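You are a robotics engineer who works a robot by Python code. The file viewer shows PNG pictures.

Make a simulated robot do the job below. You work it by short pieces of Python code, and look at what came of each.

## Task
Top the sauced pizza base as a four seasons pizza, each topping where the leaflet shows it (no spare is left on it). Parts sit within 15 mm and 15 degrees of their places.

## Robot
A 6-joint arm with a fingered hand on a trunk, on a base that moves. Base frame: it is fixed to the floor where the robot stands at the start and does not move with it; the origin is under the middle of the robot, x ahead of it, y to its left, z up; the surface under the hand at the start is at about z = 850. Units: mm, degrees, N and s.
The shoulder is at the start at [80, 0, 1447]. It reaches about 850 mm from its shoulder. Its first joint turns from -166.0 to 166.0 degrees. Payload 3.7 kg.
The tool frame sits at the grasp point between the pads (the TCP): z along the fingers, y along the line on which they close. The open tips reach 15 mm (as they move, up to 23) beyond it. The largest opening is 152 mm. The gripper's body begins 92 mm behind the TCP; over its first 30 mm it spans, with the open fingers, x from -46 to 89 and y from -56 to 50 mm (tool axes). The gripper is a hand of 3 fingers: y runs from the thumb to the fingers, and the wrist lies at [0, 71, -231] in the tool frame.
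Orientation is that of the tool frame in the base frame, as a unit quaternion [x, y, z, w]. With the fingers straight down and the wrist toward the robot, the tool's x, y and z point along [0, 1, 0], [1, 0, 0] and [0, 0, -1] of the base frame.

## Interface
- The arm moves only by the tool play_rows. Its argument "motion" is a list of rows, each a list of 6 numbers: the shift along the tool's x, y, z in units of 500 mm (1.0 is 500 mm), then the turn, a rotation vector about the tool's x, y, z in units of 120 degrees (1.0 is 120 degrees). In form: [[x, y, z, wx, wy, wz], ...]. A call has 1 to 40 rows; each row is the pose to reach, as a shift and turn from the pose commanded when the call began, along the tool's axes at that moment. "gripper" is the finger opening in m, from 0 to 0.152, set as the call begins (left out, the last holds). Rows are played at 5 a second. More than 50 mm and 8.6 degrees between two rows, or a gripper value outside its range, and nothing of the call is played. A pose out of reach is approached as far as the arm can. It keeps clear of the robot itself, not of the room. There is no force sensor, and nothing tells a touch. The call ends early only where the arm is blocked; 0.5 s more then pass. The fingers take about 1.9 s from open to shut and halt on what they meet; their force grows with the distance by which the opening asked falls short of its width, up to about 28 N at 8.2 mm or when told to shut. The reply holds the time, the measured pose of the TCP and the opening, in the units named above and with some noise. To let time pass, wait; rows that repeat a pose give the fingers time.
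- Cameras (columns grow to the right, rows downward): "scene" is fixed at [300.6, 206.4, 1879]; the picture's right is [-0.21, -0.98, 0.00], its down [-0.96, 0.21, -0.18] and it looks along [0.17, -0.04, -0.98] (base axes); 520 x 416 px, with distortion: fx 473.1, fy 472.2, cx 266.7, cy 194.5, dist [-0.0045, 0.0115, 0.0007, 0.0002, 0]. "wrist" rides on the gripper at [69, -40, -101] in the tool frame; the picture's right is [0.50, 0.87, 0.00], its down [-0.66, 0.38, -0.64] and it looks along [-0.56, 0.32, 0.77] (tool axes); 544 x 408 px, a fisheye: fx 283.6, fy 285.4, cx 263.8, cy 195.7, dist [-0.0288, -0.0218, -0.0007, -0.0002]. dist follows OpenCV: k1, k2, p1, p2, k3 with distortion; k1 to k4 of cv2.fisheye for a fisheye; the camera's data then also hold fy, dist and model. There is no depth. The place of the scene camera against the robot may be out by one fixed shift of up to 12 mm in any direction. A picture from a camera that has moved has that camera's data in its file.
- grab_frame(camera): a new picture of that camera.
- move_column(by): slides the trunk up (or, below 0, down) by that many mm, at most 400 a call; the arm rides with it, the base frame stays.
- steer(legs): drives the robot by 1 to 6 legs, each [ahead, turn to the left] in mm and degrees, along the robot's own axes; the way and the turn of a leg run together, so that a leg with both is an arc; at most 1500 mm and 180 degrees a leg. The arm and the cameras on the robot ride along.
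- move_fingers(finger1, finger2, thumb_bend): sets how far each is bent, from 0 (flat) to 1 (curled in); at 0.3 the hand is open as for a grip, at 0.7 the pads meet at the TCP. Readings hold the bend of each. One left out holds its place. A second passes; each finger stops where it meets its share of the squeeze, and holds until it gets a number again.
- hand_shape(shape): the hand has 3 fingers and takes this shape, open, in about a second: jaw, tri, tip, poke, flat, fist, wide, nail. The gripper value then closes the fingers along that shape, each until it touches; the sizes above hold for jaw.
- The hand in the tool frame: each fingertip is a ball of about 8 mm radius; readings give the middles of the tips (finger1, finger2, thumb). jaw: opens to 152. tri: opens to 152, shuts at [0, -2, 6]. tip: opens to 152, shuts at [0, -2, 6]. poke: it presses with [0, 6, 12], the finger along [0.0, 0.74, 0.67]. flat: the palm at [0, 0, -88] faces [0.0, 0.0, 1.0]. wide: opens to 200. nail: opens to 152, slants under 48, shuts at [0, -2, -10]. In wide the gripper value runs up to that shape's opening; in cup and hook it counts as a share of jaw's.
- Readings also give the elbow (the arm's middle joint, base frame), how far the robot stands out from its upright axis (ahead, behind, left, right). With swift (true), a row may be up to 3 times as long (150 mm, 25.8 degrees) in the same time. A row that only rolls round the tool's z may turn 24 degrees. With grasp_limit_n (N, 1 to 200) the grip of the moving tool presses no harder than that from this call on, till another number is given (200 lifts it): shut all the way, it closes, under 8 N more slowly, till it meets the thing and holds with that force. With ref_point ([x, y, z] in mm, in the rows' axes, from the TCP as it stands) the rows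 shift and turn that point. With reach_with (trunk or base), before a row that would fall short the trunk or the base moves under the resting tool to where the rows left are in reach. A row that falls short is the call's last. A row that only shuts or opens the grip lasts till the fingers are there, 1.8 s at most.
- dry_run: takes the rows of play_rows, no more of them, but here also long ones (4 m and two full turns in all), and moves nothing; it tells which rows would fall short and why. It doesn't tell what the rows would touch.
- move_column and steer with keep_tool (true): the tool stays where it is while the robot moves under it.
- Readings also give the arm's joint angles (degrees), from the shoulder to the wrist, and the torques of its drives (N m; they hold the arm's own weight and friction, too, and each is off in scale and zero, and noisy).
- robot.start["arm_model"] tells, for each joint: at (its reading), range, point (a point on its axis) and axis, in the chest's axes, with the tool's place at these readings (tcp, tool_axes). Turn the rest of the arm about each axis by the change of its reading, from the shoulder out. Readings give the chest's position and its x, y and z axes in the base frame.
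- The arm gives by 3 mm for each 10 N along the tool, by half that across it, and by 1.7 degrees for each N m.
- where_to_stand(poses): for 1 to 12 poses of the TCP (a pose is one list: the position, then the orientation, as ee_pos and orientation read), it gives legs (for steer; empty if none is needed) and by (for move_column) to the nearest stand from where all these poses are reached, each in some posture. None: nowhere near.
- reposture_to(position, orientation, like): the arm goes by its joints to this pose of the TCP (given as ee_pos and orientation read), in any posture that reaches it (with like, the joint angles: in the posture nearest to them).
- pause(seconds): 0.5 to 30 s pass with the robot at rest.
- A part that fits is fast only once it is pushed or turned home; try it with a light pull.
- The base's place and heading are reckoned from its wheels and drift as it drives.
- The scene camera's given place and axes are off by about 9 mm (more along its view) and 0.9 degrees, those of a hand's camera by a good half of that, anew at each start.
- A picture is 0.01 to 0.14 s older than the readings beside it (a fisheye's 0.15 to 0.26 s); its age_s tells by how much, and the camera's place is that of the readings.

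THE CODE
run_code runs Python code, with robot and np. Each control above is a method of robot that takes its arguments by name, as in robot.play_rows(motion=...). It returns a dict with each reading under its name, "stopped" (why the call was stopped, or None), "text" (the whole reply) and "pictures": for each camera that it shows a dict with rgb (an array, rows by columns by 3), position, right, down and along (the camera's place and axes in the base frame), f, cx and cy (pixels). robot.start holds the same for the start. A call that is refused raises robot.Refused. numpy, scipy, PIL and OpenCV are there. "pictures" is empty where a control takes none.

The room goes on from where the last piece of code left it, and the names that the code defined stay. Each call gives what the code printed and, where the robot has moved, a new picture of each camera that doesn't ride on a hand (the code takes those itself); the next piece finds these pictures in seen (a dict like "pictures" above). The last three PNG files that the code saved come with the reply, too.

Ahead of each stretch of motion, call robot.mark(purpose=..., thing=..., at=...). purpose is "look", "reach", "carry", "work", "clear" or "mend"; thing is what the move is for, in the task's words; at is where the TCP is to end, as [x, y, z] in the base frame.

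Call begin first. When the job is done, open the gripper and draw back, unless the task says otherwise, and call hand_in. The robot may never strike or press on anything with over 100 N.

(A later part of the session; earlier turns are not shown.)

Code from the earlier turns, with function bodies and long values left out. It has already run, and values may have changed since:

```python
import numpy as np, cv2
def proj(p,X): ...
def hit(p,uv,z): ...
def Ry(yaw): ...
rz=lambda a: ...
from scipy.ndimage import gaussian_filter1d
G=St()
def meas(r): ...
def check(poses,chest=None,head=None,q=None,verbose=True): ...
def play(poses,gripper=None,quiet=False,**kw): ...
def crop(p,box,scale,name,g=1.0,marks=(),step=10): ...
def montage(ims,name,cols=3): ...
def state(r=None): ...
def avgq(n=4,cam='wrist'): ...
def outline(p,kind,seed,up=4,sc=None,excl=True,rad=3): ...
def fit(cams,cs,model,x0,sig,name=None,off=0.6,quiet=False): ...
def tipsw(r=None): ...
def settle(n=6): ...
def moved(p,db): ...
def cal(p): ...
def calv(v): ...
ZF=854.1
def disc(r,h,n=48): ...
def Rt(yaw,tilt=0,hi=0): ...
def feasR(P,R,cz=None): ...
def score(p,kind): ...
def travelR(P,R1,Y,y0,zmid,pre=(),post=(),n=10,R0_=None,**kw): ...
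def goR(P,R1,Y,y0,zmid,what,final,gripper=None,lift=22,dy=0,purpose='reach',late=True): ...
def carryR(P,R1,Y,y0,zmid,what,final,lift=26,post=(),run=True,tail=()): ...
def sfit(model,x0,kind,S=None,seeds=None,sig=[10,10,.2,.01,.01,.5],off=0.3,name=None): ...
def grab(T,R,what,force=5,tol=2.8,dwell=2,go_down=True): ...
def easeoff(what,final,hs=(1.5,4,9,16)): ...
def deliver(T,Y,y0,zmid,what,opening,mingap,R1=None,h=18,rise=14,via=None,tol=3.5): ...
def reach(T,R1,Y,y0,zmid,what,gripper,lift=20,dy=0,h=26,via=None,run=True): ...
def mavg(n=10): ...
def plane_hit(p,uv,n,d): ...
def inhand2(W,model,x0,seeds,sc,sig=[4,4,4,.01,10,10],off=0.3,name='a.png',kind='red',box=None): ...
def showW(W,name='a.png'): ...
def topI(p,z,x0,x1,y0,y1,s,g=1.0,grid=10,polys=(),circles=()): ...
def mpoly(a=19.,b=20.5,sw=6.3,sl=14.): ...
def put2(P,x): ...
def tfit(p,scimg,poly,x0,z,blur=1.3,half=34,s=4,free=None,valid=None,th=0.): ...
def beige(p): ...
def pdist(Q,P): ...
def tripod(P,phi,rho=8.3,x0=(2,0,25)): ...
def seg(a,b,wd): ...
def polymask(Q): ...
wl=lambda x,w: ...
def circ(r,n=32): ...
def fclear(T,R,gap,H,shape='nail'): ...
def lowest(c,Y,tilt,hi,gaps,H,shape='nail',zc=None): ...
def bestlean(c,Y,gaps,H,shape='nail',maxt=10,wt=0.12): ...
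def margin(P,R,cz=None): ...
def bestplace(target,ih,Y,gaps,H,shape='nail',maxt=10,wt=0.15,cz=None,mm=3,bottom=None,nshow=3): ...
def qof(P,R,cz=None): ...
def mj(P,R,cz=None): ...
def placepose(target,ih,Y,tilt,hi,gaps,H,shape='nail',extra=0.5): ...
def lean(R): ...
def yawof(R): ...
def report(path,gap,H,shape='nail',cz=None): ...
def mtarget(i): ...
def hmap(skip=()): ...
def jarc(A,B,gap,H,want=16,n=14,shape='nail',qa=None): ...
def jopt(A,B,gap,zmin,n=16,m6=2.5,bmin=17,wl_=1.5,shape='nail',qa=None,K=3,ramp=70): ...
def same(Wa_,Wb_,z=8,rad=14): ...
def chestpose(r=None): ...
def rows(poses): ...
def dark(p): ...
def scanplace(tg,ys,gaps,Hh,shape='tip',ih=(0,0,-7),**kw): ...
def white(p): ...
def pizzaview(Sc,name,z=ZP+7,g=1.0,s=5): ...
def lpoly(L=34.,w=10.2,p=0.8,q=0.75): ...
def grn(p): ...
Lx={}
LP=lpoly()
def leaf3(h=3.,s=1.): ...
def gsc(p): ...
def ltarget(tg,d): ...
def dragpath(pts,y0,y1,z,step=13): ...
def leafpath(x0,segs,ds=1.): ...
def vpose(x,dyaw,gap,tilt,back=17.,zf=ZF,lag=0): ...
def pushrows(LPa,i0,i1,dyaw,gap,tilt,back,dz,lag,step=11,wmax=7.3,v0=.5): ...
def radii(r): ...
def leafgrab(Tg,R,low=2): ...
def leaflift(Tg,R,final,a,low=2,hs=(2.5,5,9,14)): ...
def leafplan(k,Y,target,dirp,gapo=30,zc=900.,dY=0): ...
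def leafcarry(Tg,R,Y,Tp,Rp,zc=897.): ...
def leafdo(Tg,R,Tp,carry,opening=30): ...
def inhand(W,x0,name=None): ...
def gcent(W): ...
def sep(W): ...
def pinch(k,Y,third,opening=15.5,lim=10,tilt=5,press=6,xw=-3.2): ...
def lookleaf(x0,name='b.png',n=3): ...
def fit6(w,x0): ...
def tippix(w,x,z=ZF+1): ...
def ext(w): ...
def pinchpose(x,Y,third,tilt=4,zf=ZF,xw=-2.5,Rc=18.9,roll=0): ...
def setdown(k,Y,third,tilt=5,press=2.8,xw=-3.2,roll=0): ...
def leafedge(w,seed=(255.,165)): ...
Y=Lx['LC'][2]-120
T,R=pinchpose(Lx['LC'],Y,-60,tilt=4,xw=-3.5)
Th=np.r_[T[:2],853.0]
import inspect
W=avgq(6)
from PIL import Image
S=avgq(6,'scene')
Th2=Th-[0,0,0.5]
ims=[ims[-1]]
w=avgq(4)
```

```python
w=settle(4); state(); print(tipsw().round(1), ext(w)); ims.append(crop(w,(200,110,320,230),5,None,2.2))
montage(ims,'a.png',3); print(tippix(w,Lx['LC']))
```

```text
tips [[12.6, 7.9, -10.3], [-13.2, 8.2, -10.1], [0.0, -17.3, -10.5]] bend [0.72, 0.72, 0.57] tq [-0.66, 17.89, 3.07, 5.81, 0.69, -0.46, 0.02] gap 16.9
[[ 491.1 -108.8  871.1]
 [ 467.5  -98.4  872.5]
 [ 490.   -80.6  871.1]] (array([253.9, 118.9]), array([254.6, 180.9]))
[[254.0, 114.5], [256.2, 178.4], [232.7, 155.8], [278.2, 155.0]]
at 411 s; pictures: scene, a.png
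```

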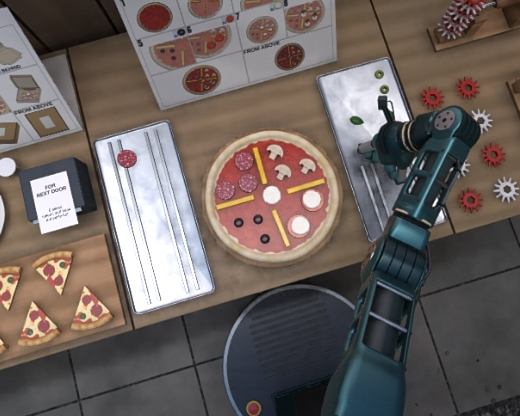

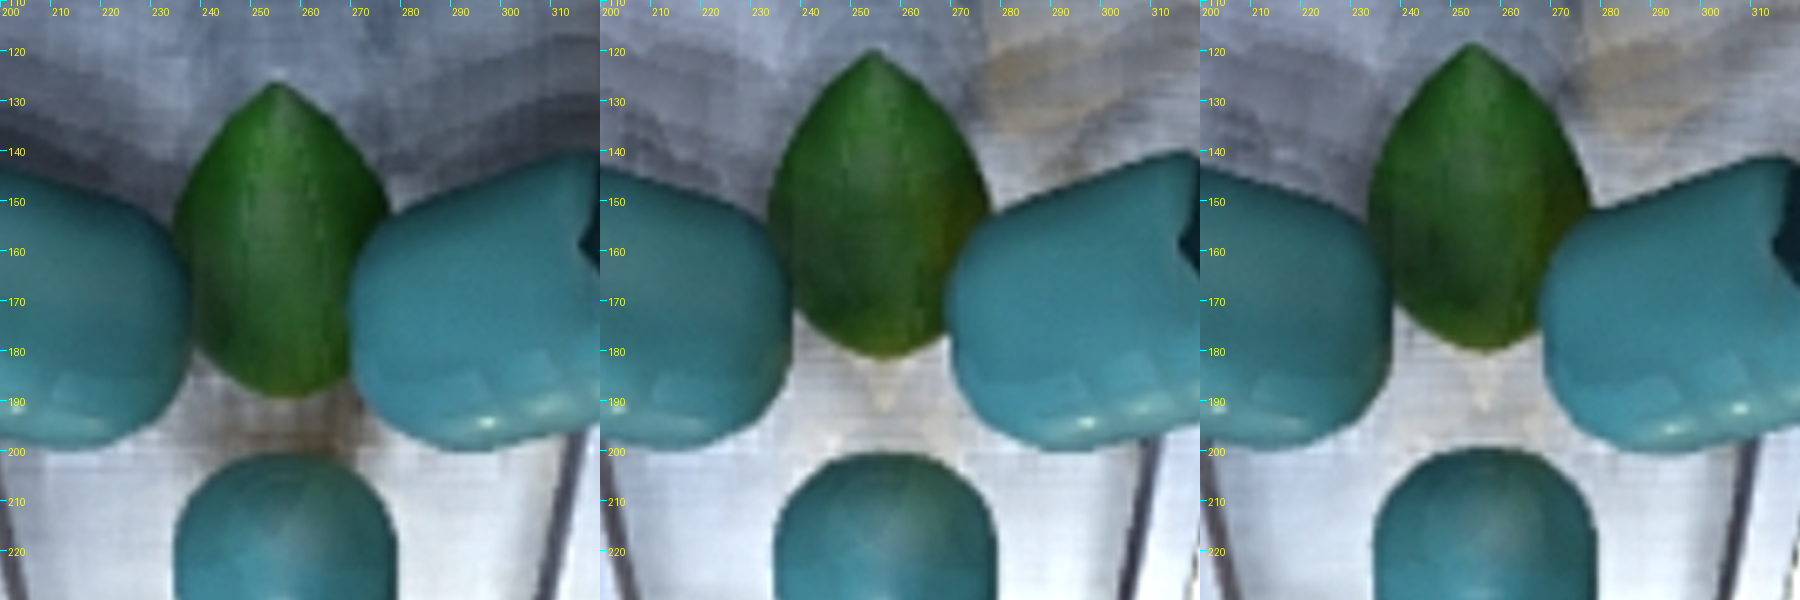

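```python
for e in G.log:
    t,Pc,Rc_,P,Rm,ft=e; ft=np.array(ft); tw=P+ft@Rm.T
    if tw[:,2].min()<ZF+13 and t>150:
        tl=np.degrees(np.arccos(-Rm[2,2]))
        print('%.1f'%t,'cmd',Pc.round(0),'dz %.1f'%(P[2]-Pc[2]),'yaw %.0f tilt %.0f'%(yawof(Rm),tl),'tipz_tool',ft[:,2],'rad',np.linalg.norm(ft[:,:2],axis=1).round(1),'h',(tw[:,2]-ZF).round(1))
```

```text
162.6 cmd [524. -49. 854.] dz 0.4 yaw 98 tilt 2 tipz_tool [-10.6 -10.   -9.6] rad [30.1 31.3 31.1] h [11.2  9.5 11. ]
163.7 cmd [523. -51. 853.] dz 0.4 yaw 98 tilt 2 tipz_tool [ -9.4 -11.4  -9.7] rad [23.5 24.8 25.5] h [ 8.9 10.1 10. ]
178.9 cmd [582. -80. 853.] dz 1.2 yaw -170 tilt 0 tipz_tool [-10.4 -10.3 -10.2] rad [29.8 30.4 30.2] h [10.2 10.   9.8]
180.2 cmd [582. -80. 853.] dz 0.9 yaw -170 tilt 0 tipz_tool [ -9.4 -10.1 -10. ] rad [24.  23.8 25.3] h [8.8 9.5 9.3]
194.0 cmd [626. -50. 852.] dz 1.0 yaw 143 tilt 0 tipz_tool [ -9.9 -10.2 -10.2] rad [30.3 30.2 30.7] h [9.1 9.6 9.4]
195.1 cmd [626. -50. 852.] dz -0.2 yaw 143 tilt 0 tipz_tool [ -9.2 -10.  -10. ] rad [18.5 19.3 20.5] h [6.9 7.8 7.6]
203.9 cmd [588. -21. 854.] dz 1.1 yaw 97 tilt 4 tipz_tool [-10.  -10.6 -10.5] rad [24.  24.8 25.2] h [11.7 12.6  9.9]
205.0 cmd [588. -21. 852.] dz 1.7 yaw 97 tilt 4 tipz_tool [-10.  -10.4 -10.2] rad [17.  15.8 17.4] h [10.1 10.7  8.7]
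215.0 cmd [351. -47. 858.] dz 0.7 yaw 95 tilt 14 tipz_tool [ -9.5 -10.3  -9.4] rad [25.9 25.7 25.9] h [10.8 10.8 19.8]
217.1 cmd [351. -47. 857.] dz 0.2 yaw 95 tilt 14 tipz_tool [-10.2 -10.5 -10.8] rad [19.9 19.6  6. ] h [11.4 10.8 15.2]
228.4 cmd [460. 388. 873.] dz -0.1 yaw 126 tilt 0 tipz_tool [5.8 5.6 6.4] rad [37.3 37.8 41.4] h [13.2 13.3 12.8]
229.5 cmd [459. 388. 871.] dz 0.5 yaw 126 tilt 0 tipz_tool [5.8 6.1 5.6] rad [30.4 30.2 31.7] h [12.  11.6 12.3]
239.0 cmd [370. 458. 871.] dz -0.4 yaw 155 tilt 0 tipz_tool [5.  6.3 7.1] rad [31.2 30.9 30.5] h [11.2  9.8  8.9]
256.8 cmd [603. 400. 873.] dz -1.1 yaw -177 tilt 0 tipz_tool [5.5 6.2 5.9] rad [34.  33.5 35.5] h [12.3 11.7 11.9]
258.1 cmd [601. 398. 873.] dz -0.7 yaw -177 tilt 0 tipz_tool [6.4 4.5 5.7] rad [27.2 25.7 24.8] h [12.  14.  12.7]
267.0 cmd [310. 399. 872.] dz 0.9 yaw -170 tilt 6 tipz_tool [6.1 6.1 6.1] rad [34.  34.8 33.7] h [16.7 10.7 11.9]
268.3 cmd [309. 399. 871.] dz 0.6 yaw -170 tilt 6 tipz_tool [6.8 6.3 5.9] rad [28.5 24.9 26.9] h [14.   9.7 10.8]
283.4 cmd [ 365. -124.  854.] dz 2.5 yaw 93 tilt 10 tipz_tool [-10.4  -9.8 -10.6] rad [25.  25.9 26.3] h [11.  10.  17.8]
291.3 cmd [530. -95. 849.] dz 2.5 yaw 89 tilt 0 tipz_tool [ -9.9 -10.2  -9.6] rad [24.5 24.5 23.7] h [7.1 7.5 7. ]
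292.2 cmd [530. -95. 849.] dz 3.9 yaw 89 tilt 0 tipz_tool [ -9.8 -10.5  -9.8] rad [18.  15.8 17. ] h [8.4 9.2 8.6]
304.4 cmd [ 365. -117.  855.] dz 2.7 yaw 155 tilt 0 tipz_tool [ -9.8 -10.  -10.1] rad [6.8 6.4 6.3] h [13.  13.2 13.3]
305.8 cmd [ 395. -100.  855.] dz 1.2 yaw 160 tilt 0 tipz_tool [ -9.4  -9.2 -10.1] rad [8.7 6.9 6.3] h [11.1 10.9 11.8]
307.5 cmd [ 392. -107.  854.] dz 3.8 yaw 161 tilt 0 tipz_tool [ -9.4  -9.2 -10.1] rad [8.7 6.9 6.3] h [12.9 12.7 13.6]
309.7 cmd [458. -97. 854.] dz 1.8 yaw -161 tilt 0 tipz_tool [ -9.4  -9.2 -10.1] rad [8.7 6.9 6.3] h [11.2 11.  11.9]
312.4 cmd [ 374. -100.  851.] dz 4.1 yaw -130 tilt 0 tipz_tool [ -9.3 -10.7  -9.2] rad [13.5 13.  12.4] h [10.8 12.1 10.6]
313.3 cmd [376. -99. 849.] dz 6.3 yaw -130 tilt 1 tipz_tool [ -9.7 -10.7  -9.2] rad [12.7 13.  12.4] h [10.9 11.7 10.3]
325.2 cmd [382. -98. 870.] dz 0.8 yaw 155 tilt 16 tipz_tool [6.4 5.7 7.6] rad [12.9 11.7 11.8] h [ 8.7  9.4 12.5]
327.6 cmd [ 433. -102.  870.] dz 2.0 yaw -175 tilt 16 tipz_tool [6.4 6.3 7.6] rad [12.9 13.6 11.8] h [ 9.9  9.7 13.7]
330.3 cmd [523. -95. 869.] dz 3.0 yaw -175 tilt 16 tipz_tool [7.1 6.7 7.6] rad [12.3 14.  11.8] h [ 9.8  9.7 14.1]
334.3 cmd [626. -13. 872.] dz 2.7 yaw -174 tilt 16 tipz_tool [5.3 6.  6.3] rad [10.2  9.7 10.4] h [18.4 13.4 13. ]
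343.5 cmd [525. -94. 849.] dz 2.9 yaw -137 tilt 0 tipz_tool [-10.   -9.8 -10.3] rad [23.8 23.2 21.9] h [7.7 7.6 8.1]
344.2 cmd [525. -94. 849.] dz 3.2 yaw -137 tilt 0 tipz_tool [-10.6  -9.7  -9.8] rad [16.9 17.7 16.7] h [8.6 7.8 8. ]
348.1 cmd [525. -91. 849.] dz 2.5 yaw -116 tilt 0 tipz_tool [-10.3  -9.8 -10. ] rad [23.5 23.1 22.7] h [7.7 7.2 7.4]
348.8 cmd [525. -91. 849.] dz 2.9 yaw -116 tilt 0 tipz_tool [ -9.8 -10.4 -10.6] rad [17.6 18.3 16.7] h [7.6 8.2 8.4]
353.3 cmd [514. -80. 850.] dz 3.4 yaw -131 tilt 5 tipz_tool [-10.2  -9.7 -10.3] rad [23.3 23.2 22.6] h [ 8.6 11.   8.6]
354.0 cmd [514. -80. 850.] dz 2.1 yaw -131 tilt 5 tipz_tool [-11.4 -10.6 -11.9] rad [17.8 16.  17.9] h [ 8.8 10.1  9.1]
362.5 cmd [530. -87. 855.] dz 2.2 yaw -127 tilt 0 tipz_tool [-9.3 -8.5 -9. ] rad [8.4 6.9 7.6] h [12.1 11.3 11.8]
365.7 cmd [517. -82. 850.] dz 2.9 yaw -127 tilt 5 tipz_tool [-11.2 -10.1 -11.1] rad [22.  23.4 23.1] h [ 9.4 11.1  9.2]
366.4 cmd [517. -82. 850.] dz 1.4 yaw -127 tilt 5 tipz_tool [ -9.8 -10.4  -9.9] rad [16.  17.3 17.2] h [6.7 9.4 6.8]
367.2 cmd [517. -82. 852.] dz -0.1 yaw -127 tilt 5 tipz_tool [-13.5 -11.9  -9.6] rad [11.7 13.9 16.4] h [11.2 11.2  7.1]
371.4 cmd [509. -87. 847.] dz 5.0 yaw -130 tilt 5 tipz_tool [-10.7 -10.  -11.1] rad [23.5 24.2 23.8] h [7.3 9.5 7.7]
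372.1 cmd [509. -87. 847.] dz 6.9 yaw -130 tilt 5 tipz_tool [-10.1 -10.4  -9.7] rad [16.7 17.4 17.1] h [ 8.9 11.2  8.5]
379.5 cmd [498. -91. 850.] dz 2.3 yaw -115 tilt 5 tipz_tool [-9.8 -9.9 -9.9] rad [24.  24.4 23.8] h [ 7.  10.   6.9]
380.2 cmd [498. -91. 850.] dz 1.3 yaw -115 tilt 5 tipz_tool [-12.  -11.3 -12. ] rad [20.  18.3 20. ] h [8.2 9.9 8.2]
381.0 cmd [498. -91. 850.] dz 1.5 yaw -115 tilt 5 tipz_tool [-12.1 -12.8 -10.5] rad [16.  16.7 17.6] h [ 8.7 11.5  7. ]
381.7 cmd [498. -91. 850.] dz 1.7 yaw -115 tilt 5 tipz_tool [-13.4 -12.7 -10.4] rad [15.  13.4 16.5] h [10.3 11.3  7.1]
382.9 cmd [498. -91. 851.] dz 1.7 yaw -115 tilt 5 tipz_tool [-12.  -12.  -10.4] rad [13.8 12.1 17.5] h [ 9.6 11.2  7.8]
389.7 cmd [498. -95. 848.] dz 4.1 yaw -113 tilt 5 tipz_tool [-10.8  -9.2 -10.6] rad [21.  22.3 22.6] h [7.5 9.3 8.4]
390.6 cmd [498. -95. 848.] dz 2.9 yaw -113 tilt 5 tipz_tool [-12.7 -12.7 -11.9] rad [16.8 15.4 19.3] h [ 8.4 10.9  8.6]
391.3 cmd [498. -95. 848.] dz 3.3 yaw -113 tilt 5 tipz_tool [-13.  -12.1 -11. ] rad [15.9 13.7 17.3] h [ 9.2 10.6  8. ]
392.4 cmd [498. -95. 847.] dz 4.8 yaw -113 tilt 5 tipz_tool [-12.2  -9.6 -11.2] rad [18.3 17.8 18.9] h [10.   9.1  8.3]
393.6 cmd [498. -95. 847.] dz 4.3 yaw -113 tilt 5 tipz_tool [-12.9 -12.8 -11.7] rad [15.6 14.1 17.3] h [10.2 11.6  8.4]
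397.2 cmd [495. -97. 849.] dz 3.0 yaw -111 tilt 5 tipz_tool [-10.2 -10.  -10.8] rad [23.6 23.4 22.7] h [ 7.6 10.4  8.1]
397.9 cmd [495. -97. 849.] dz 2.6 yaw -111 tilt 5 tipz_tool [-11.2 -11.1 -11.4] rad [19.6 15.6 18.2] h [ 8.3 10.5  8.5]
401.7 cmd [490. -97. 850.] dz 3.4 yaw -116 tilt 4 tipz_tool [ -9.8 -10.1 -10. ] rad [22.3 24.5 22.6] h [ 8.1 10.7  8.2]
402.6 cmd [490. -97. 850.] dz 3.3 yaw -116 tilt 4 tipz_tool [-10.2  -9.6 -10.3] rad [18.4 18.7 16.7] h [8.5 9.7 8.6]
407.3 cmd [482. -95. 853.] dz 1.5 yaw -114 tilt 4 tipz_tool [-9.9 -9.6 -9.4] rad [21.5 21.6 22.1] h [ 9.6 11.5  8.9]
408.1 cmd [482. -95. 852.] dz 1.4 yaw -114 tilt 4 tipz_tool [-9.8 -9.9 -9.4] rad [18.5 18.2 17.5] h [ 9.  11.   8.5]
at 411 s; pictures: none, as the robot has not moved
```

```python
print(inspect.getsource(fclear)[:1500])
for n in ['FN','FT','FP','FING','F']:
    if n in globals(): print(n, globals()[n] if np.size(globals()[n])<60 else '...')
for e in G.log:
    t,Pc,Rc_,P,Rm,ft=e; ft=np.array(ft); tw=P+ft@Rm.T
    if t>290 and not (300<t<340):
        print('%.1f'%t,Pc.round(0),'y%.0f'%yawof(Rm),ft[:,2],np.linalg.norm(ft[:,:2],axis=1).round(1),(tw[:,2]-ZF).round(1))
for phi in (88,-95,-116):
    print(phi,[tripod(LP,phi,rho=r_,x0=(-1,0,18))[0][2].round(1) for r_ in (4,5,6,7)])
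```

```text
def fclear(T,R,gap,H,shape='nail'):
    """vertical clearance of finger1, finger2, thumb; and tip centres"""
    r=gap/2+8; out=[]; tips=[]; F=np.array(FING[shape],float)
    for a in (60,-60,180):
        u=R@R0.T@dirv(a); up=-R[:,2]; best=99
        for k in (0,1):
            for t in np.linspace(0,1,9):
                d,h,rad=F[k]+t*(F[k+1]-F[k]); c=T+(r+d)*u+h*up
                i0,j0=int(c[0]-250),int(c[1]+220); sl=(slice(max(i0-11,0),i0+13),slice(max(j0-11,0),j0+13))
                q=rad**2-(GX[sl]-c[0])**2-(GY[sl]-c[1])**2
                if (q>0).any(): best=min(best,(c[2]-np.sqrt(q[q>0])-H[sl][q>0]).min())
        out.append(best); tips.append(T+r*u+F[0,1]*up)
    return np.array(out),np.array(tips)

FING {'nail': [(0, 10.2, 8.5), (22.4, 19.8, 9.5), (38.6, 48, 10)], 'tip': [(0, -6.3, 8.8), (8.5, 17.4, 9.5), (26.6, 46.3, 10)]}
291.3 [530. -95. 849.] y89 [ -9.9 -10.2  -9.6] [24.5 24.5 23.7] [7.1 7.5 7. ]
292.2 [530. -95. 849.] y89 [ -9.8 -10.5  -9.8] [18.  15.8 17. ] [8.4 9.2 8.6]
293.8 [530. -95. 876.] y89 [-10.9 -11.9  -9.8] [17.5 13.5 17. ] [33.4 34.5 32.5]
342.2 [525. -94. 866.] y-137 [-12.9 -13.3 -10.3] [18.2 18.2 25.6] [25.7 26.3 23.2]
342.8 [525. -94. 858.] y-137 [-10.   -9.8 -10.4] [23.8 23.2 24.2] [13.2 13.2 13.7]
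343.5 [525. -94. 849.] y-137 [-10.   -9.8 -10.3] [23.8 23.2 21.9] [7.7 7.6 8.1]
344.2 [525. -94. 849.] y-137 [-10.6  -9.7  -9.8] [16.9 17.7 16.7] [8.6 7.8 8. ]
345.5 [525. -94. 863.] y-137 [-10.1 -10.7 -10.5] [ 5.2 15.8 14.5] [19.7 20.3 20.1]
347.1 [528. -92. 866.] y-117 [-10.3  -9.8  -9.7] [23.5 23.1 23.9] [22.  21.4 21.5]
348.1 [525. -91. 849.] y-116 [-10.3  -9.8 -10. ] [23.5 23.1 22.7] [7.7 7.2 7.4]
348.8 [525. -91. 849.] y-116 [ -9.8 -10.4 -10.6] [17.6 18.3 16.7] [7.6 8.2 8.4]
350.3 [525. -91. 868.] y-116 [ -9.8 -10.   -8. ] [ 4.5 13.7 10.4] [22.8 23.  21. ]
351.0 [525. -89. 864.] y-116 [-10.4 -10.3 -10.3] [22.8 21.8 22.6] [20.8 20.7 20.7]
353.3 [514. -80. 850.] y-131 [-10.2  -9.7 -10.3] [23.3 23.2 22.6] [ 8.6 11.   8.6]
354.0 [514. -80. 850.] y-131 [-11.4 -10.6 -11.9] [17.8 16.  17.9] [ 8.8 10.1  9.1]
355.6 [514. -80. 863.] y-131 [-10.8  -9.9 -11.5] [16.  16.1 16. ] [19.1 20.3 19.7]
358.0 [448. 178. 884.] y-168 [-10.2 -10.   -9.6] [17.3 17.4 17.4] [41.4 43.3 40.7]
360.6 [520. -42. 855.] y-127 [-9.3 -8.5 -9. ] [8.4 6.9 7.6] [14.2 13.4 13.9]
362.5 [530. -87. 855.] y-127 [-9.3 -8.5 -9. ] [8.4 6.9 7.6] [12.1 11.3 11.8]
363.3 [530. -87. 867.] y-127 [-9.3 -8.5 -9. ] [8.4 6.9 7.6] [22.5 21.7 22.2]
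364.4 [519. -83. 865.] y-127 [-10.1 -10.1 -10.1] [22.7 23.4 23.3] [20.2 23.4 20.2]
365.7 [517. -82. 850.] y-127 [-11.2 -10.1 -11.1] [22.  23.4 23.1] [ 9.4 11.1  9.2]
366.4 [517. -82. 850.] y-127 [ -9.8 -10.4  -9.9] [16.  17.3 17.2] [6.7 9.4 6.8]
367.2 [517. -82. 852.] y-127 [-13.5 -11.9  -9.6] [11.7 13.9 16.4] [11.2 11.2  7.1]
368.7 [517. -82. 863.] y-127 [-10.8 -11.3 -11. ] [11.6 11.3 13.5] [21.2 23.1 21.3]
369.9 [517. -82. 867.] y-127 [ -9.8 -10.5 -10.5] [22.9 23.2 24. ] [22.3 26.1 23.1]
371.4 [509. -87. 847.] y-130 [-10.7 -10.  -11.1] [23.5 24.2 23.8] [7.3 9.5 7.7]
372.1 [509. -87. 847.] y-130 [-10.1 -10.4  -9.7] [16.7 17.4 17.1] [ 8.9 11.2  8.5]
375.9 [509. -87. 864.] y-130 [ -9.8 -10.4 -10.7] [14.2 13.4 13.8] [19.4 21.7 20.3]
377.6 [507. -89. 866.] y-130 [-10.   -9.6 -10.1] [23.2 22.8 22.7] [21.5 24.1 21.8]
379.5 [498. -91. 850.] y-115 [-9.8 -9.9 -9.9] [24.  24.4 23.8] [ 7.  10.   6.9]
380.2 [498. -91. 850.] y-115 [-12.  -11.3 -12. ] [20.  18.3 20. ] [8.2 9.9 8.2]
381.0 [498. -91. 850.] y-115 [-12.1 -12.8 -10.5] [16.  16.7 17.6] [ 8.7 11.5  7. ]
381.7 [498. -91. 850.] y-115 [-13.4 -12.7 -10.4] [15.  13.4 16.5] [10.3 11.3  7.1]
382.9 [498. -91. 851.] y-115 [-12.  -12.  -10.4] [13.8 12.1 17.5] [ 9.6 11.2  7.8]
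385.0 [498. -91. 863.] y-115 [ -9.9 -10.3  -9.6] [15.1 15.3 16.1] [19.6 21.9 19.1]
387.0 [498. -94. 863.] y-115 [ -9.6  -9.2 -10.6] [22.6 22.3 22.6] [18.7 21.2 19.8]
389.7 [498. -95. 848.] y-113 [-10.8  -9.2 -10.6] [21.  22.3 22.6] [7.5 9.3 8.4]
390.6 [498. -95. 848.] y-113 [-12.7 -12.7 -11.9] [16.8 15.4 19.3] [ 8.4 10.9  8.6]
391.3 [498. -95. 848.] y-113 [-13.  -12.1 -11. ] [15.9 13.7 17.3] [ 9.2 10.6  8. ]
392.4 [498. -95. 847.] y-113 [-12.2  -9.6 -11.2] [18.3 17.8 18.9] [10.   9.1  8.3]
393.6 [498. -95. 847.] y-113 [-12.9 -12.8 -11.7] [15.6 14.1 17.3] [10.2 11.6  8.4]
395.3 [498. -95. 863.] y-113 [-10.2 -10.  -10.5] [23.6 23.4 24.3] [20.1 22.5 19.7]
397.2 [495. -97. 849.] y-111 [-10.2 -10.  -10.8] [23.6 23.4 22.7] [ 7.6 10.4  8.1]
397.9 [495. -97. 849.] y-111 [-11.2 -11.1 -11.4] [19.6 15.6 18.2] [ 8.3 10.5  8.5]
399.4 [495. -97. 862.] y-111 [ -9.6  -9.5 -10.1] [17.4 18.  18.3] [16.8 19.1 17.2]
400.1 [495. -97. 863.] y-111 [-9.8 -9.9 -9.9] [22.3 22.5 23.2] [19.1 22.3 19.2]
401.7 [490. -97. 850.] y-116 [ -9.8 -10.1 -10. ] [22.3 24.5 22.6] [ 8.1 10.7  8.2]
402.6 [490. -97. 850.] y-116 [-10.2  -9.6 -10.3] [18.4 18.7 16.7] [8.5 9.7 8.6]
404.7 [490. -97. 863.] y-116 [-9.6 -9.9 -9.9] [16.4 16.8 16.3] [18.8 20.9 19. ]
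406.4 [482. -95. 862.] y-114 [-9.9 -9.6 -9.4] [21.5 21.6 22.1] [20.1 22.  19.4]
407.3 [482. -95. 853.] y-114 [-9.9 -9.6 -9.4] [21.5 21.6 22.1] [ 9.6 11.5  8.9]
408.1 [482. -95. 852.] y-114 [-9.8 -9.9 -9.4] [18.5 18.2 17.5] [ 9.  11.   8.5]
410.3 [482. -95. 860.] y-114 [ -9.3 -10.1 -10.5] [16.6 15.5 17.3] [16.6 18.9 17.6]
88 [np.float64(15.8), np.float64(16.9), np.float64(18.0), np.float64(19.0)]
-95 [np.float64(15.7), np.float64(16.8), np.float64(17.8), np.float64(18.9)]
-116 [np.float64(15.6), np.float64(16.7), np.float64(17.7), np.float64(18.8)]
at 411 s; pictures: none, as the robot has not moved
```

```python
pics=[]
def scan(o,name,d=0):
    if isinstance(o,dict):
        if 'rgb' in o and 'position' in o:
            if o['rgb'].shape[0]==408: pics.append((name,o))
        elif d<3:
            for k,v in list(o.items()): scan(v,name+'[%r]'%(k,),d+1)
    elif isinstance(o,(list,tuple)) and d<3 and len(o)<200:
        for i,v in enumerate(o): scan(v,name+'[%d]'%i,d+1)
for k,v in list(globals().items()):
    if k.startswith('__') or k in('pics',): continue
    scan(v,k)
seenid=set(); P2=[]
for n,p in pics:
    if id(p['rgb']) in seenid: continue
    seenid.add(id(p['rgb'])); P2.append((n,p))
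    print(n,np.round(p['position']),np.round(p['along'],2))
```

```text
w [569. -86. 957.] [-0.69 -0.07 -0.72]
pw [575. -93. 962.] [-0.69 -0.05 -0.72]
W0 [601. -95. 945.] [-0.7   0.13 -0.71]
fs[0]['pictures']['wrist'] [ 479.  -64. 1025.] [ 0.32 -0.56 -0.77]
fs[1]['pictures']['wrist'] [ 479.  -64. 1025.] [ 0.32 -0.56 -0.77]
fs[2]['pictures']['wrist'] [ 479.  -64. 1025.] [ 0.32 -0.56 -0.77]
fs[3]['pictures']['wrist'] [ 479.  -64. 1025.] [ 0.32 -0.56 -0.77]
fs[4]['pictures']['wrist'] [ 479.  -64. 1025.] [ 0.32 -0.56 -0.77]
W1 [602. -95. 959.] [-0.7   0.13 -0.71]
W1f [ 564.   96. 1072.] [ 0.96  0.07 -0.28]
V['W0'] [ 479.  -64. 1025.] [ 0.32 -0.56 -0.77]
V['W2'] [ 564.   96. 1072.] [ 0.96  0.07 -0.28]
V['W3'] [ 382. -107. 1006.] [ 0.63  0.13 -0.76]
V['W4'] [ 394. -104.  956.] [ 0.63  0.13 -0.76]
V['W6'] [ 486.  195. 1000.] [-0.37  0.52 -0.77]
V['W7'] [489. 195. 979.] [-0.38  0.53 -0.76]
V['W8'] [ 488.  196. 1025.] [-0.38  0.53 -0.76]
V['W9'] [ 462. -174. 1006.] [ 0.52  0.38 -0.76]
V['W10'] [ 488.  137. 1009.] [ 0.53  0.37 -0.76]
V['W11'] [ 687. -132. 1001.] [-0.19  0.62 -0.76]
V['W12'] [ 686. -131. 1001.] [-0.19  0.62 -0.76]
V['W13'] [498.  28. 990.] [-0.36  0.53 -0.77]
V['W14'] [ 443.  -61. 1036.] [ 0.29  0.57 -0.77]
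V['W15'] [ 449. -198.  996.] [ 0.52  0.47 -0.71]
V['W18'] [471. 359. 990.] [ 0.03  0.75 -0.66]
V['W19'] [295. 384. 996.] [ 0.16  0.62 -0.77]
Wd [ 564.   96. 1072.] [ 0.96  0.07 -0.28]
W [568. -86. 950.] [-0.69 -0.07 -0.72]
W2 [602. -95. 959.] [-0.7   0.13 -0.71]
W3 [508. 115. 980.] [-0.48  0.52 -0.71]
W4 [508. 115. 980.] [-0.48  0.52 -0.71]
W5 [ 399. -104.  993.] [ 0.63  0.13 -0.76]
pa [ 387. -103. 1007.] [ 0.63  0.12 -0.77]
W16 [ 480. -178.  973.] [ 0.52  0.47 -0.71]
W17 [ 461. -192.  994.] [ 0.5   0.42 -0.76]
Wa [464. 383. 972.] [ 0.03  0.74 -0.67]
Wb [464. 383. 972.] [ 0.03  0.74 -0.67]
Wc [475. 358. 974.] [ 0.02  0.74 -0.67]
pc [432. 130. 968.] [ 0.61 -0.43 -0.67]
tc [-35.  68. 104.] [ 0.32 -0.56 -0.77]
Wd0 [ 373. -195.  960.] [-0.05  0.64 -0.77]
Ws[0] [578. -89. 960.] [-0.69 -0.05 -0.72]
Ws[1] [578. -89. 960.] [-0.69 -0.05 -0.72]
Ws[2] [578. -89. 960.] [-0.69 -0.05 -0.72]
at 411 s; pictures: none, as the robot has not moved
```

```python
from scipy import ndimage as ndi
ims2=[]
for n,p in P2:
    rgb=np.asarray(p['rgb'],float)
    g=(rgb[...,1]-0.5*(rgb[...,0]+rgb[...,2]))/(rgb.sum(2)/3+10)
    m=(g>0.3)&(rgb[...,1]>rgb[...,2]*1.35)&(rgb[...,1]>rgb[...,0]*1.2)
    m=ndi.binary_opening(m,iterations=1); lab,k=ndi.label(m)
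    for i in range(1,k+1):
        a=(lab==i).sum()
        if a>250:
            yy,xx=np.nonzero(lab==i); cx,cy=int(xx.mean()),int(yy.mean())
            if 40<cx<500 and 40<cy<368:
                ims2.append((a,n,cx,cy,p))
ims2.sort(key=lambda x:-x[0]); print([(a,n,cx,cy) for a,n,cx,cy,p in ims2])
out=[crop(p,(cx-40,cy-40,cx+40,cy+40),5,None,2.2) for a,n,cx,cy,p in ims2[:20]]
montage(out,'a.png',5)
```

```text
Traceback (most recent call last):
  File "code260", line 5, in <module>
    g=(rgb[...,1]-0.5*(rgb[...,0]+rgb[...,2]))/(rgb.sum(2)/3+10)
                                                ~~~~~~~^^^
numpy.exceptions.AxisError: axis 2 is out of bounds for array of dimension 2
at 411 s; pictures: none, as the robot has not moved
```

```python
ims2=[]
for n,p in P2:
    rgb=np.asarray(p['rgb'],float)
    if rgb.ndim<3: continue
    g=(rgb[...,1]-0.5*(rgb[...,0]+rgb[...,2]))/(rgb.sum(2)/3+10)
    m=(g>0.3)&(rgb[...,1]>rgb[...,2]*1.35)&(rgb[...,1]>rgb[...,0]*1.2)
    m=ndi.binary_opening(m,iterations=1); lab,k=ndi.label(m)
    for i in range(1,k+1):
        a=(lab==i).sum()
        if a>250:
            yy,xx=np.nonzero(lab==i); cx,cy=int(xx.mean()),int(yy.mean())
            if 40<cx<500 and 40<cy<368:
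                ims2.append((int(a),n,cx,cy,p))
ims2.sort(key=lambda x:-x[0]); print([(a,n,cx,cy) for a,n,cx,cy,p in ims2])
out=[crop(p,(cx-40,cy-40,cx+40,cy+40),5,None,2.2) for a,n,cx,cy,p in ims2[:20]]
montage(out,'a.png',5)
```

```text
[(2055, 'W', 254, 154), (1804, 'W0', 255, 164), (1743, 'w', 255, 150), (1579, 'W2', 254, 164), (1573, 'W1', 253, 164), (1523, 'Ws[0]', 253, 161), (1394, 'Ws[1]', 254, 158), (1351, 'Ws[2]', 254, 157), (1349, 'pw', 254, 157), (1043, 'tc', 255, 175), (1029, "fs[3]['pictures']['wrist']", 302, 78), (1027, "fs[4]['pictures']['wrist']", 302, 78), (1023, "fs[1]['pictures']['wrist']", 302, 78), (1022, "V['W0']", 302, 78), (1021, "fs[0]['pictures']['wrist']", 302, 78), (1021, "fs[2]['pictures']['wrist']", 302, 78), (900, "V['W11']", 417, 55), (893, "V['W12']", 422, 63), (601, "fs[3]['pictures']['wrist']", 338, 157), (601, "V['W0']", 338, 157), (599, "fs[0]['pictures']['wrist']", 338, 157), (597, "fs[1]['pictures']['wrist']", 338, 157), (597, "fs[2]['pictures']['wrist']", 338, 157), (597, "fs[4]['pictures']['wrist']", 338, 157), (597, 'W17', 211, 208), (556, 'W17', 308, 186), (527, "V['W11']", 453, 134), (504, "V['W12']", 454, 141), (489, "V['W15']", 204, 208), (429, "V['W3']", 236, 207), (427, "V['W9']", 208, 191), (366, "V['W15']", 288, 177), (290, 'W5', 182, 249), (283, 'W16', 204, 192), (278, 'tc', 166, 203), (268, "V['W4']", 225, 247), (251, "V['W3']", 189, 248)]
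at 411 s; pictures: a.png
```

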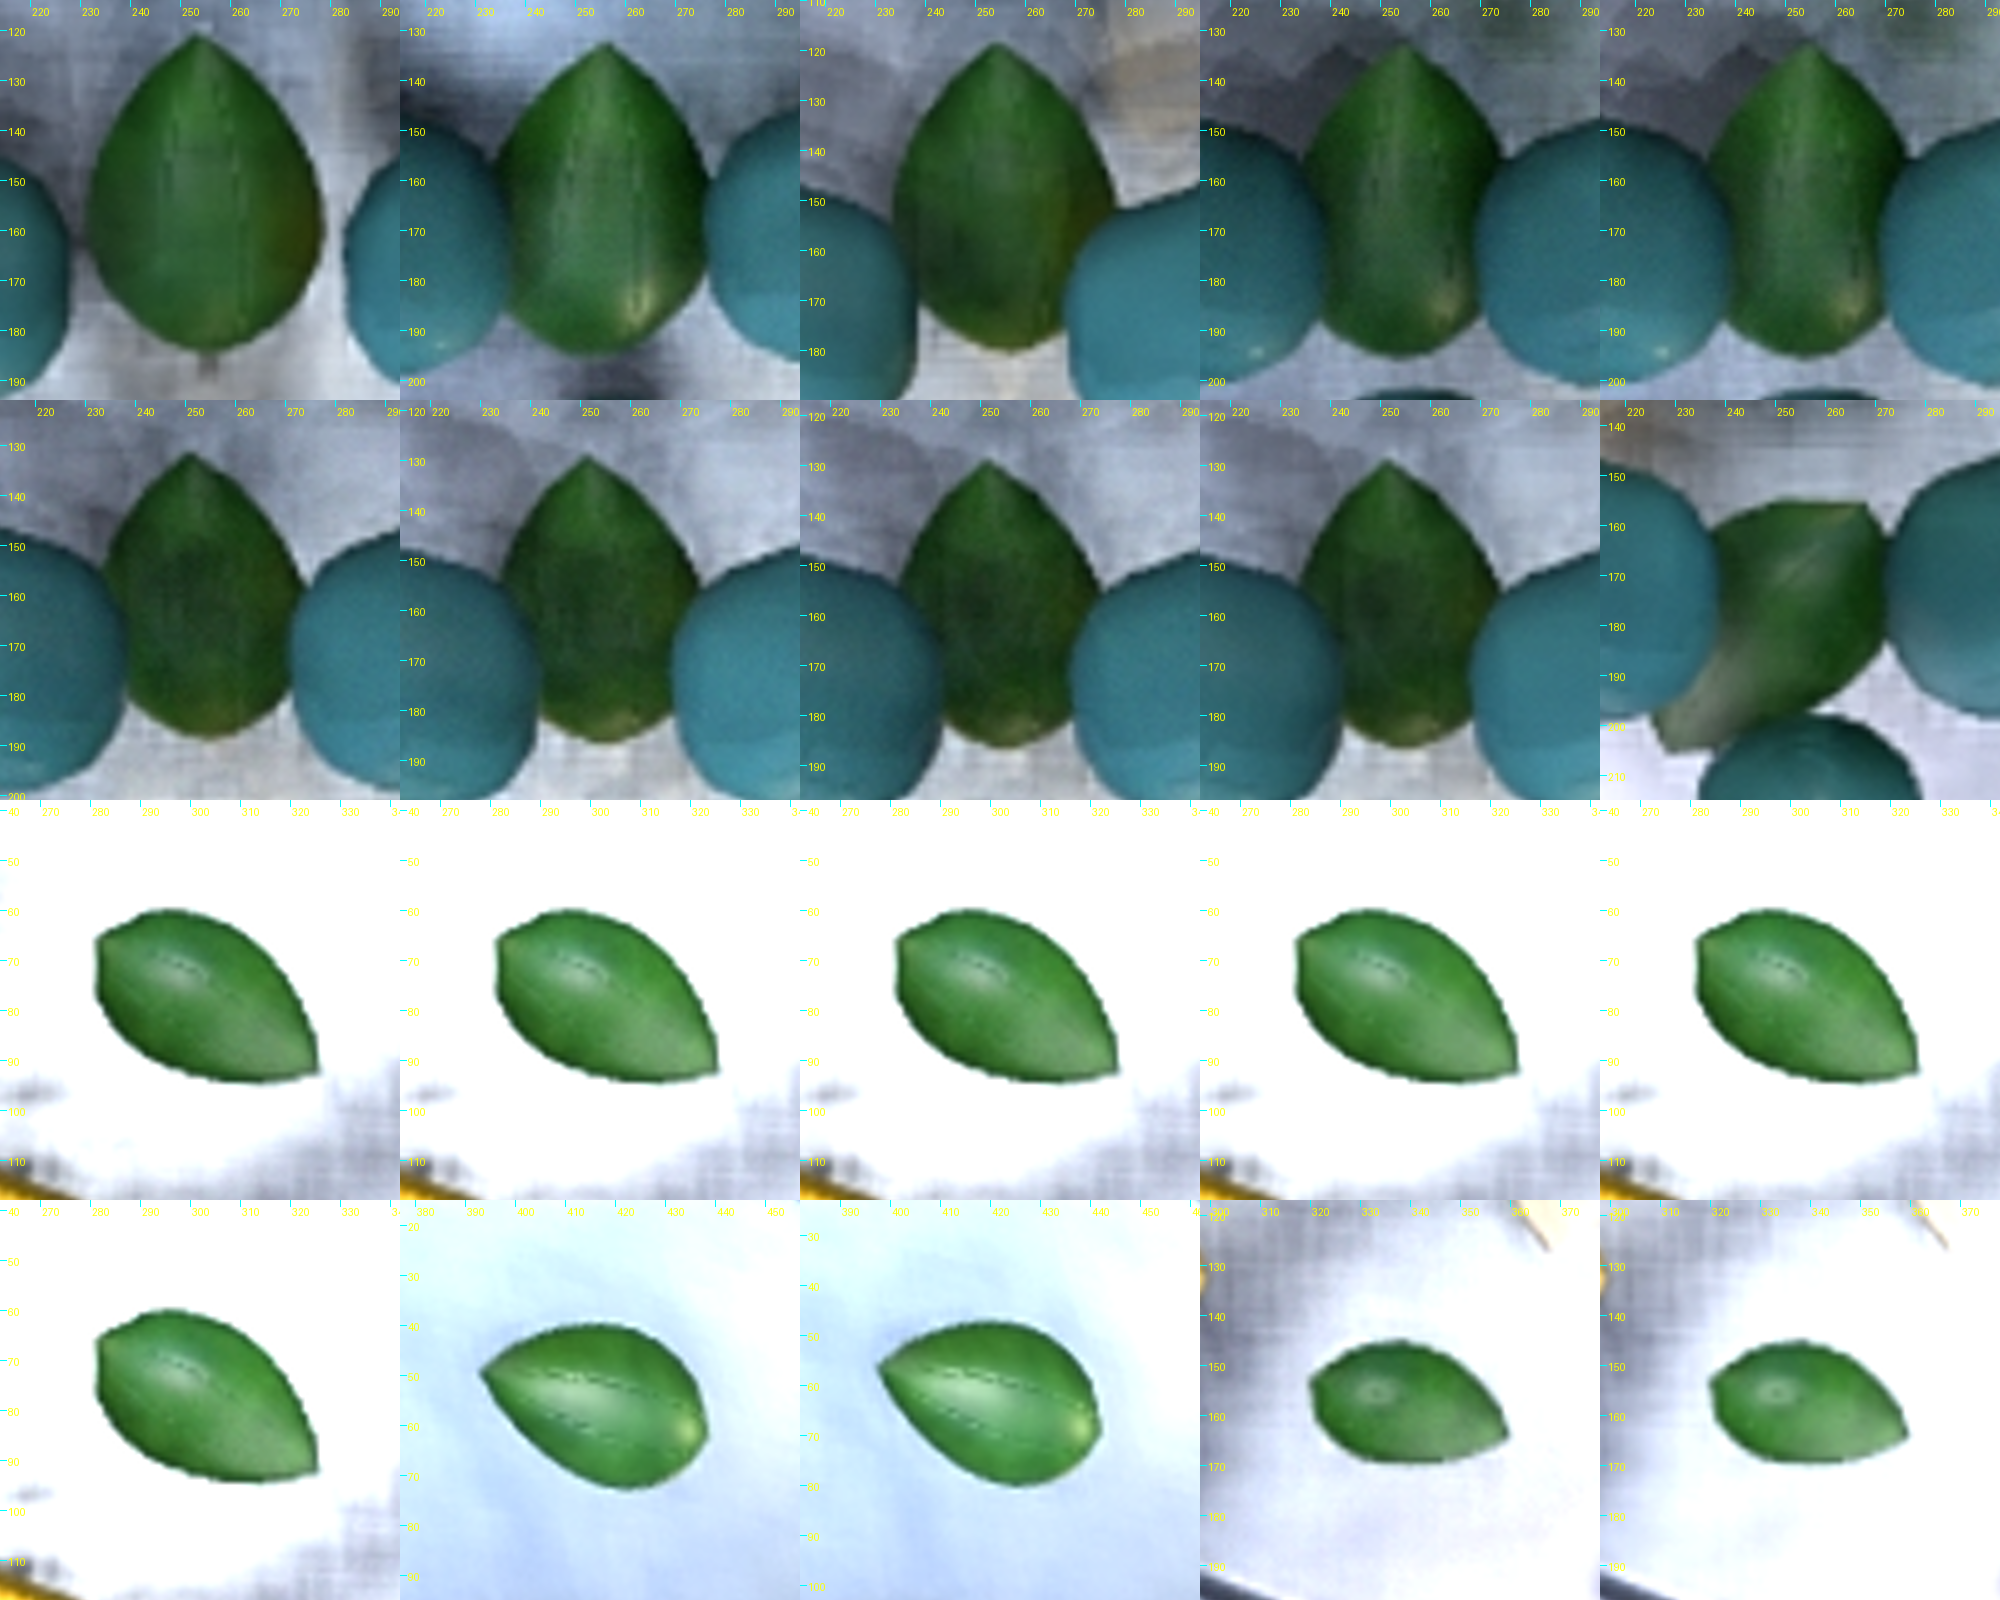

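```python
from scipy.optimize import least_squares
PD=dict(P2)
def subedge(p,cx,cy):
    a=np.asarray(p['rgb'],np.float32)
    c=outline(p,'green',np.array([cx,cy],float),sc=gsc(p),excl=False)
    f=(a[...,2]>0.85*a[...,1])&(a[...,0]<0.72*a[...,1]); f=ndi.binary_dilation(ndi.binary_opening(f,iterations=2),iterations=5)
    cs=gaussian_filter1d(c,3,axis=0,mode='wrap'); tg=np.roll(cs,-1,0)-np.roll(cs,1,0); nn=np.c_[tg[:,1],-tg[:,0]]; nn/=np.linalg.norm(nn,axis=1)[:,None]
    if ((cs-cs.mean(0))*nn).sum()<0: nn=-nn
    lum=a@np.array([.3,.5,.2],np.float32); ts=np.linspace(-3,3,25); out=[]
    for q,n in zip(cs,nn):
        if f[int(round(q[1])),int(round(q[0]))]: continue
        v=ndi.map_coordinates(lum,[q[1]+ts*n[1],q[0]+ts*n[0]],order=3,prefilter=True) if False else ndi.map_coordinates(lum,[q[1]+ts*n[1],q[0]+ts*n[0]],order=1)
        g=np.gradient(v); g=np.clip(g-0.3*g.max(),0,None)
        if v[-1]-v[0]<25: continue
        out.append(q+n*(g@ts/g.sum()))
    return np.array(out)
views=[("V['W0']",302,78),("V['W0']",338,157),("V['W11']",417,55),("V['W11']",453,134),('W',254,154),('w',255,150),('W17',211,208),('W17',308,186),("V['W15']",204,208),("V['W3']",236,207),("V['W9']",208,191)]
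D=[]
for n,cx,cy in views:
    p=cal(PD[n]); e=subedge(PD[n],cx,cy); q=hit(p,e,ZF+2)[:,:2]; c=q.mean(0); u,s_,vt=np.linalg.svd(q-c); 
    D.append([n,p,e,c,np.degrees(np.arctan2(vt[0,1],vt[0,0]))]); print(n,len(e),c.round(0),round(D[-1][4]))
ss_=(1-np.cos(np.linspace(0,np.pi,25)))/2; tt_=np.arange(16)*np.pi/8
def lmodel(sh):
    Ln,Wd_,pp,qq,bt,bb,arch,k=sh
    w_=np.clip(np.sin(np.pi*ss_**pp),0,None)**qq
    X=np.repeat((ss_-.5)*Ln,16); Yy=np.outer(w_*Wd_,np.cos(tt_)).ravel()
    Z=(np.outer(w_**k,np.where(np.sin(tt_)>0,bt,bb)*np.sin(tt_))+(arch*(4*ss_*(1-ss_)-1))[:,None]).ravel()
    return np.c_[X,Yy,Z+2]
def resid1(M,d,x):
    Q=M@rz(x[2]).T+[x[0],x[1],ZF]; uv=proj(d[1],Q); h=cv2.convexHull(uv.astype(np.float32),returnPoints=False)[:,0]; Pg=uv[h]
    A=Pg;B=np.roll(Pg,-1,0); n=np.c_[(B-A)[:,1],-(B-A)[:,0]]; n/=np.linalg.norm(n,axis=1)[:,None]+1e-12
    if ((A-A.mean(0))*n).sum()<0: n=-n
    return ((d[2][:,None]-A)*n).sum(-1).max(1)-x[3]
sh0=np.array([34,10,.75,.8,3,2,0,1.]); M=lmodel(sh0); X0=[]
for d in D:
    best=min((least_squares(lambda x:resid1(M,d,x),[d[3][0],d[3][1],d[4]+a,0],diff_step=None,x_scale=[1,1,3,1]) for a in (0,180)),key=lambda o:o.cost); X0.append(best.x); print(d[0],best.x.round(1),round(np.sqrt(2*best.cost/len(d[2])),2))
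def full(z,fix={}):
    sh=z[:8].copy()
    for k,v in fix.items(): sh[k]=v
    M=lmodel(sh); xs=z[8:].reshape(-1,4)
    return np.concatenate([resid1(M,d,x) for d,x in zip(D,xs)]+[xs[:,3]*4,(z[:8]-sh0)*.02])
for nm,fix in [('free',{}),('dome',{5:0.01,6:0}),('lens2.5',{4:2.5,5:2.5,6:0}),('lens3',{4:3,5:3,6:0}),('noarch',{6:0})]:
    o=least_squares(full,np.r_[sh0,np.ravel(X0)],args=(fix,),loss='soft_l1',f_scale=.4,max_nfev=30); sh=o.x[:8].copy()
    for k,v in fix.items(): sh[k]=v
    print(nm,sh.round(2),round(o.cost,1),o.x[8:].reshape(-1,4)[:,3].round(2))
```

```text
V['W0'] 158 [529. -95.] -4
V['W0'] 123 [ 585. -131.] 7
V['W11'] 143 [ 593. -135.] -166
V['W11'] 88 [ 537. -101.] 166
W 132 [494. -95.] 179
w 81 [497. -95.] -179
W17 120 [ 584. -132.] 15
W17 41 [527. -91.] 105
V['W15'] 108 [ 583. -132.] 15
V['W3'] 72 [522. -98.] -26
V['W9'] 59 [ 588. -126.] 173
V['W0'] [ 5.305e+02 -9.550e+01 -1.000e+00  3.000e-01] 0.4
V['W0'] [ 5.862e+02 -1.306e+02  1.350e+01  2.000e-01] 0.29
V['W11'] [ 593.7 -134.3   14.3   -0. ] 0.4
V['W11'] [ 5.386e+02 -1.008e+02  3.613e+02  1.000e-01] 0.2
W [ 4.966e+02 -9.300e+01  3.655e+02 -3.000e-01] 0.56
w [ 4.949e+02 -9.450e+01  6.900e+00  1.000e-01] 0.53
W17 [ 5.859e+02 -1.319e+02  1.280e+01  3.000e-01] 0.3
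W17 [ 5.298e+02 -9.690e+01  3.579e+02  4.000e-01] 0.1
V['W15'] [ 5.855e+02 -1.317e+02  1.270e+01  2.000e-01] 0.29
V['W3'] [ 5.29e+02 -9.51e+01  8.00e-01  3.00e-01] 0.2
V['W9'] [ 5.861e+02 -1.315e+02  3.729e+02  1.000e-01] 0.28
code263:27: RuntimeWarning: divide by zero encountered in power
  Z=(np.outer(w_**k,np.where(np.sin(tt_)>0,bt,bb)*np.sin(tt_))+(arch*(4*ss_*(1-ss_)-1))[:,None]).ravel()
numpy/_core/numeric.py:995: RuntimeWarning: invalid value encountered in multiply
  return multiply(a.ravel()[:, newaxis], b.ravel()[newaxis, :], out)
code263:30: RuntimeWarning: invalid value encountered in matmul
  Q=M@rz(x[2]).T+[x[0],x[1],ZF]; uv=proj(d[1],Q); h=cv2.convexHull(uv.astype(np.float32),returnPoints=False)[:,0]; Pg=uv[h]
free [ 3.218e+01  1.021e+01  7.900e-01  6.500e-01  7.000e-01  9.100e-01
 -2.400e-01  1.000e-02] 14.0 [ 0.1   0.08 -0.22 -0.13 -0.45 -0.    0.17  0.05  0.06 -0.05  0.07]
dome [3.251e+01 1.022e+01 7.900e-01 6.800e-01 2.000e+00 1.000e-02 0.000e+00
 5.300e-01] 15.6 [ 0.11  0.08 -0.21 -0.12 -0.43 -0.01  0.19  0.06  0.07 -0.06  0.08]
lens2.5 [32.19 10.24  0.79  0.67  2.5   2.5   0.    0.54] 16.2 [ 0.12  0.06 -0.21 -0.15 -0.46 -0.01  0.13  0.03  0.01 -0.03  0.07]
lens3 [32.41 10.24  0.79  0.68  3.    3.    0.    0.76] 17.1 [ 0.12  0.05 -0.21 -0.15 -0.45  0.    0.13  0.    0.01 -0.02  0.08]
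noarch [32.57 10.25  0.79  0.68  2.04  0.72  0.    0.53] 15.5 [ 0.07  0.05 -0.27 -0.14 -0.49 -0.06  0.16  0.04  0.04 -0.04  0.05]
at 411 s; pictures: none, as the robot has not moved
```

```python
pw=cal(w); cw=leafedge(w,(255.,150))
x0=Lx['LC']; o=fit([pw],[cw],leaf3,[x0[0],x0[1],ZF+1,x0[2],0,0,3,1],[4,4,.5,35,1,1,1.5,.02],'b.png',off=.2); print(o.round(2))
Lx['LC']=o[[0,1,3]]
phi=Y-Lx['LC'][2]; xt=tripod(LP,phi,rho=5.5,x0=(-1,0,18)); print(phi,xt[0].round(1),xt[1].round(1),xt[3])
c=put2(xt[0][None,:2],Lx['LC'])[0]; R=Ry(Y); print(c, feasR(np.r_[c,848],R), mj(np.r_[c,848],R))
H=hmap(('LC',)); print(fclear(np.r_[c,ZF-1.7],R,31,H)[0].round(1))
print(meas(G.last)[0]-G.P)
```

```text
fit [ 4.936e+02 -9.430e+01  8.551e+02  5.900e+00 -3.000e-01 -0.000e+00
  3.000e+00  1.000e+00] med res 0.23 n 124
[ 4.9363e+02 -9.4350e+01  8.5513e+02  5.8700e+00 -3.1000e-01 -3.0000e-02
  3.0000e+00  1.0000e+00]
-119.93621245825456 [-5.3 -0.  17.2] [[  1.9  -9.6]
 [-17.    0. ]
 [  1.9   9.6]] 0.02
[488.36097814 -94.89481471]  10(J6) J6  10 b41
[0. 0. 0.]
[ 0.60891338 -1.08842066  1.8       ]
at 411 s; pictures: b.png
```

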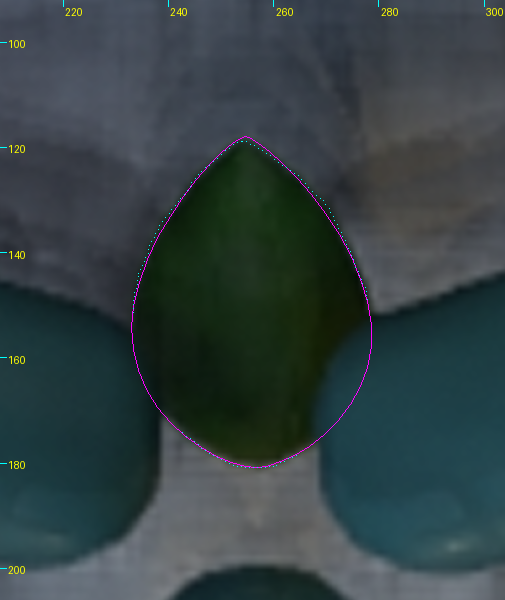

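```python
cc=c-np.array([0.6,-0.7]); Tg=np.r_[cc,845.0]
robot.mark(purpose='reach',thing='basil leaf',at=[float(v) for v in np.round(np.r_[c,852])])
q0=G.last['joint torques'][1]
path=[(np.r_[0.5*(cc+G.P[:2]),860.5],Rt(Y,2,Y-60)),(np.r_[cc,860],R),(np.r_[cc,859],R),(np.r_[cc,856],R),(np.r_[cc,851],R),(np.r_[cc,847.5],R),(Tg,R)]
assert check(path)
r=play(path,gripper=29,grasp_limit_n=200); state(); print(tipsw().round(1),'dJ2',r['joint torques'][1]-q0)
w=avgq(4); ims=[crop(w,(200,120,320,240),5,None,2.2)]; montage(ims,'a.png',3)
```

```text
n 7 q end [  44.   42.    0.   54.   40. -104.   82.] min [  44.   42.    0.   54.   39. -107.   82.] max [  44.   43.    0.   57.   40. -104.   85.]
t 412.4 pos [489.2 -93.5 850.9] err [1.4 0.7 5.9] [ 0.06 -0.25 -0.17] gap 29.7 stopped None
tips [[19.0, 11.2, -11.3], [-19.6, 10.8, -11.3], [-0.3, -22.4, -11.7]] bend [0.69, 0.69, 0.54] tq [-0.38, 13.06, 3.39, 3.59, 0.04, 0.05, -0.13] gap 29.7
[[ 501.9 -111.5  862.2]
 [ 466.8  -95.3  862.1]
 [ 498.1  -73.   862.7]] dJ2 -4.83
at 412 s; pictures: scene, a.png
```

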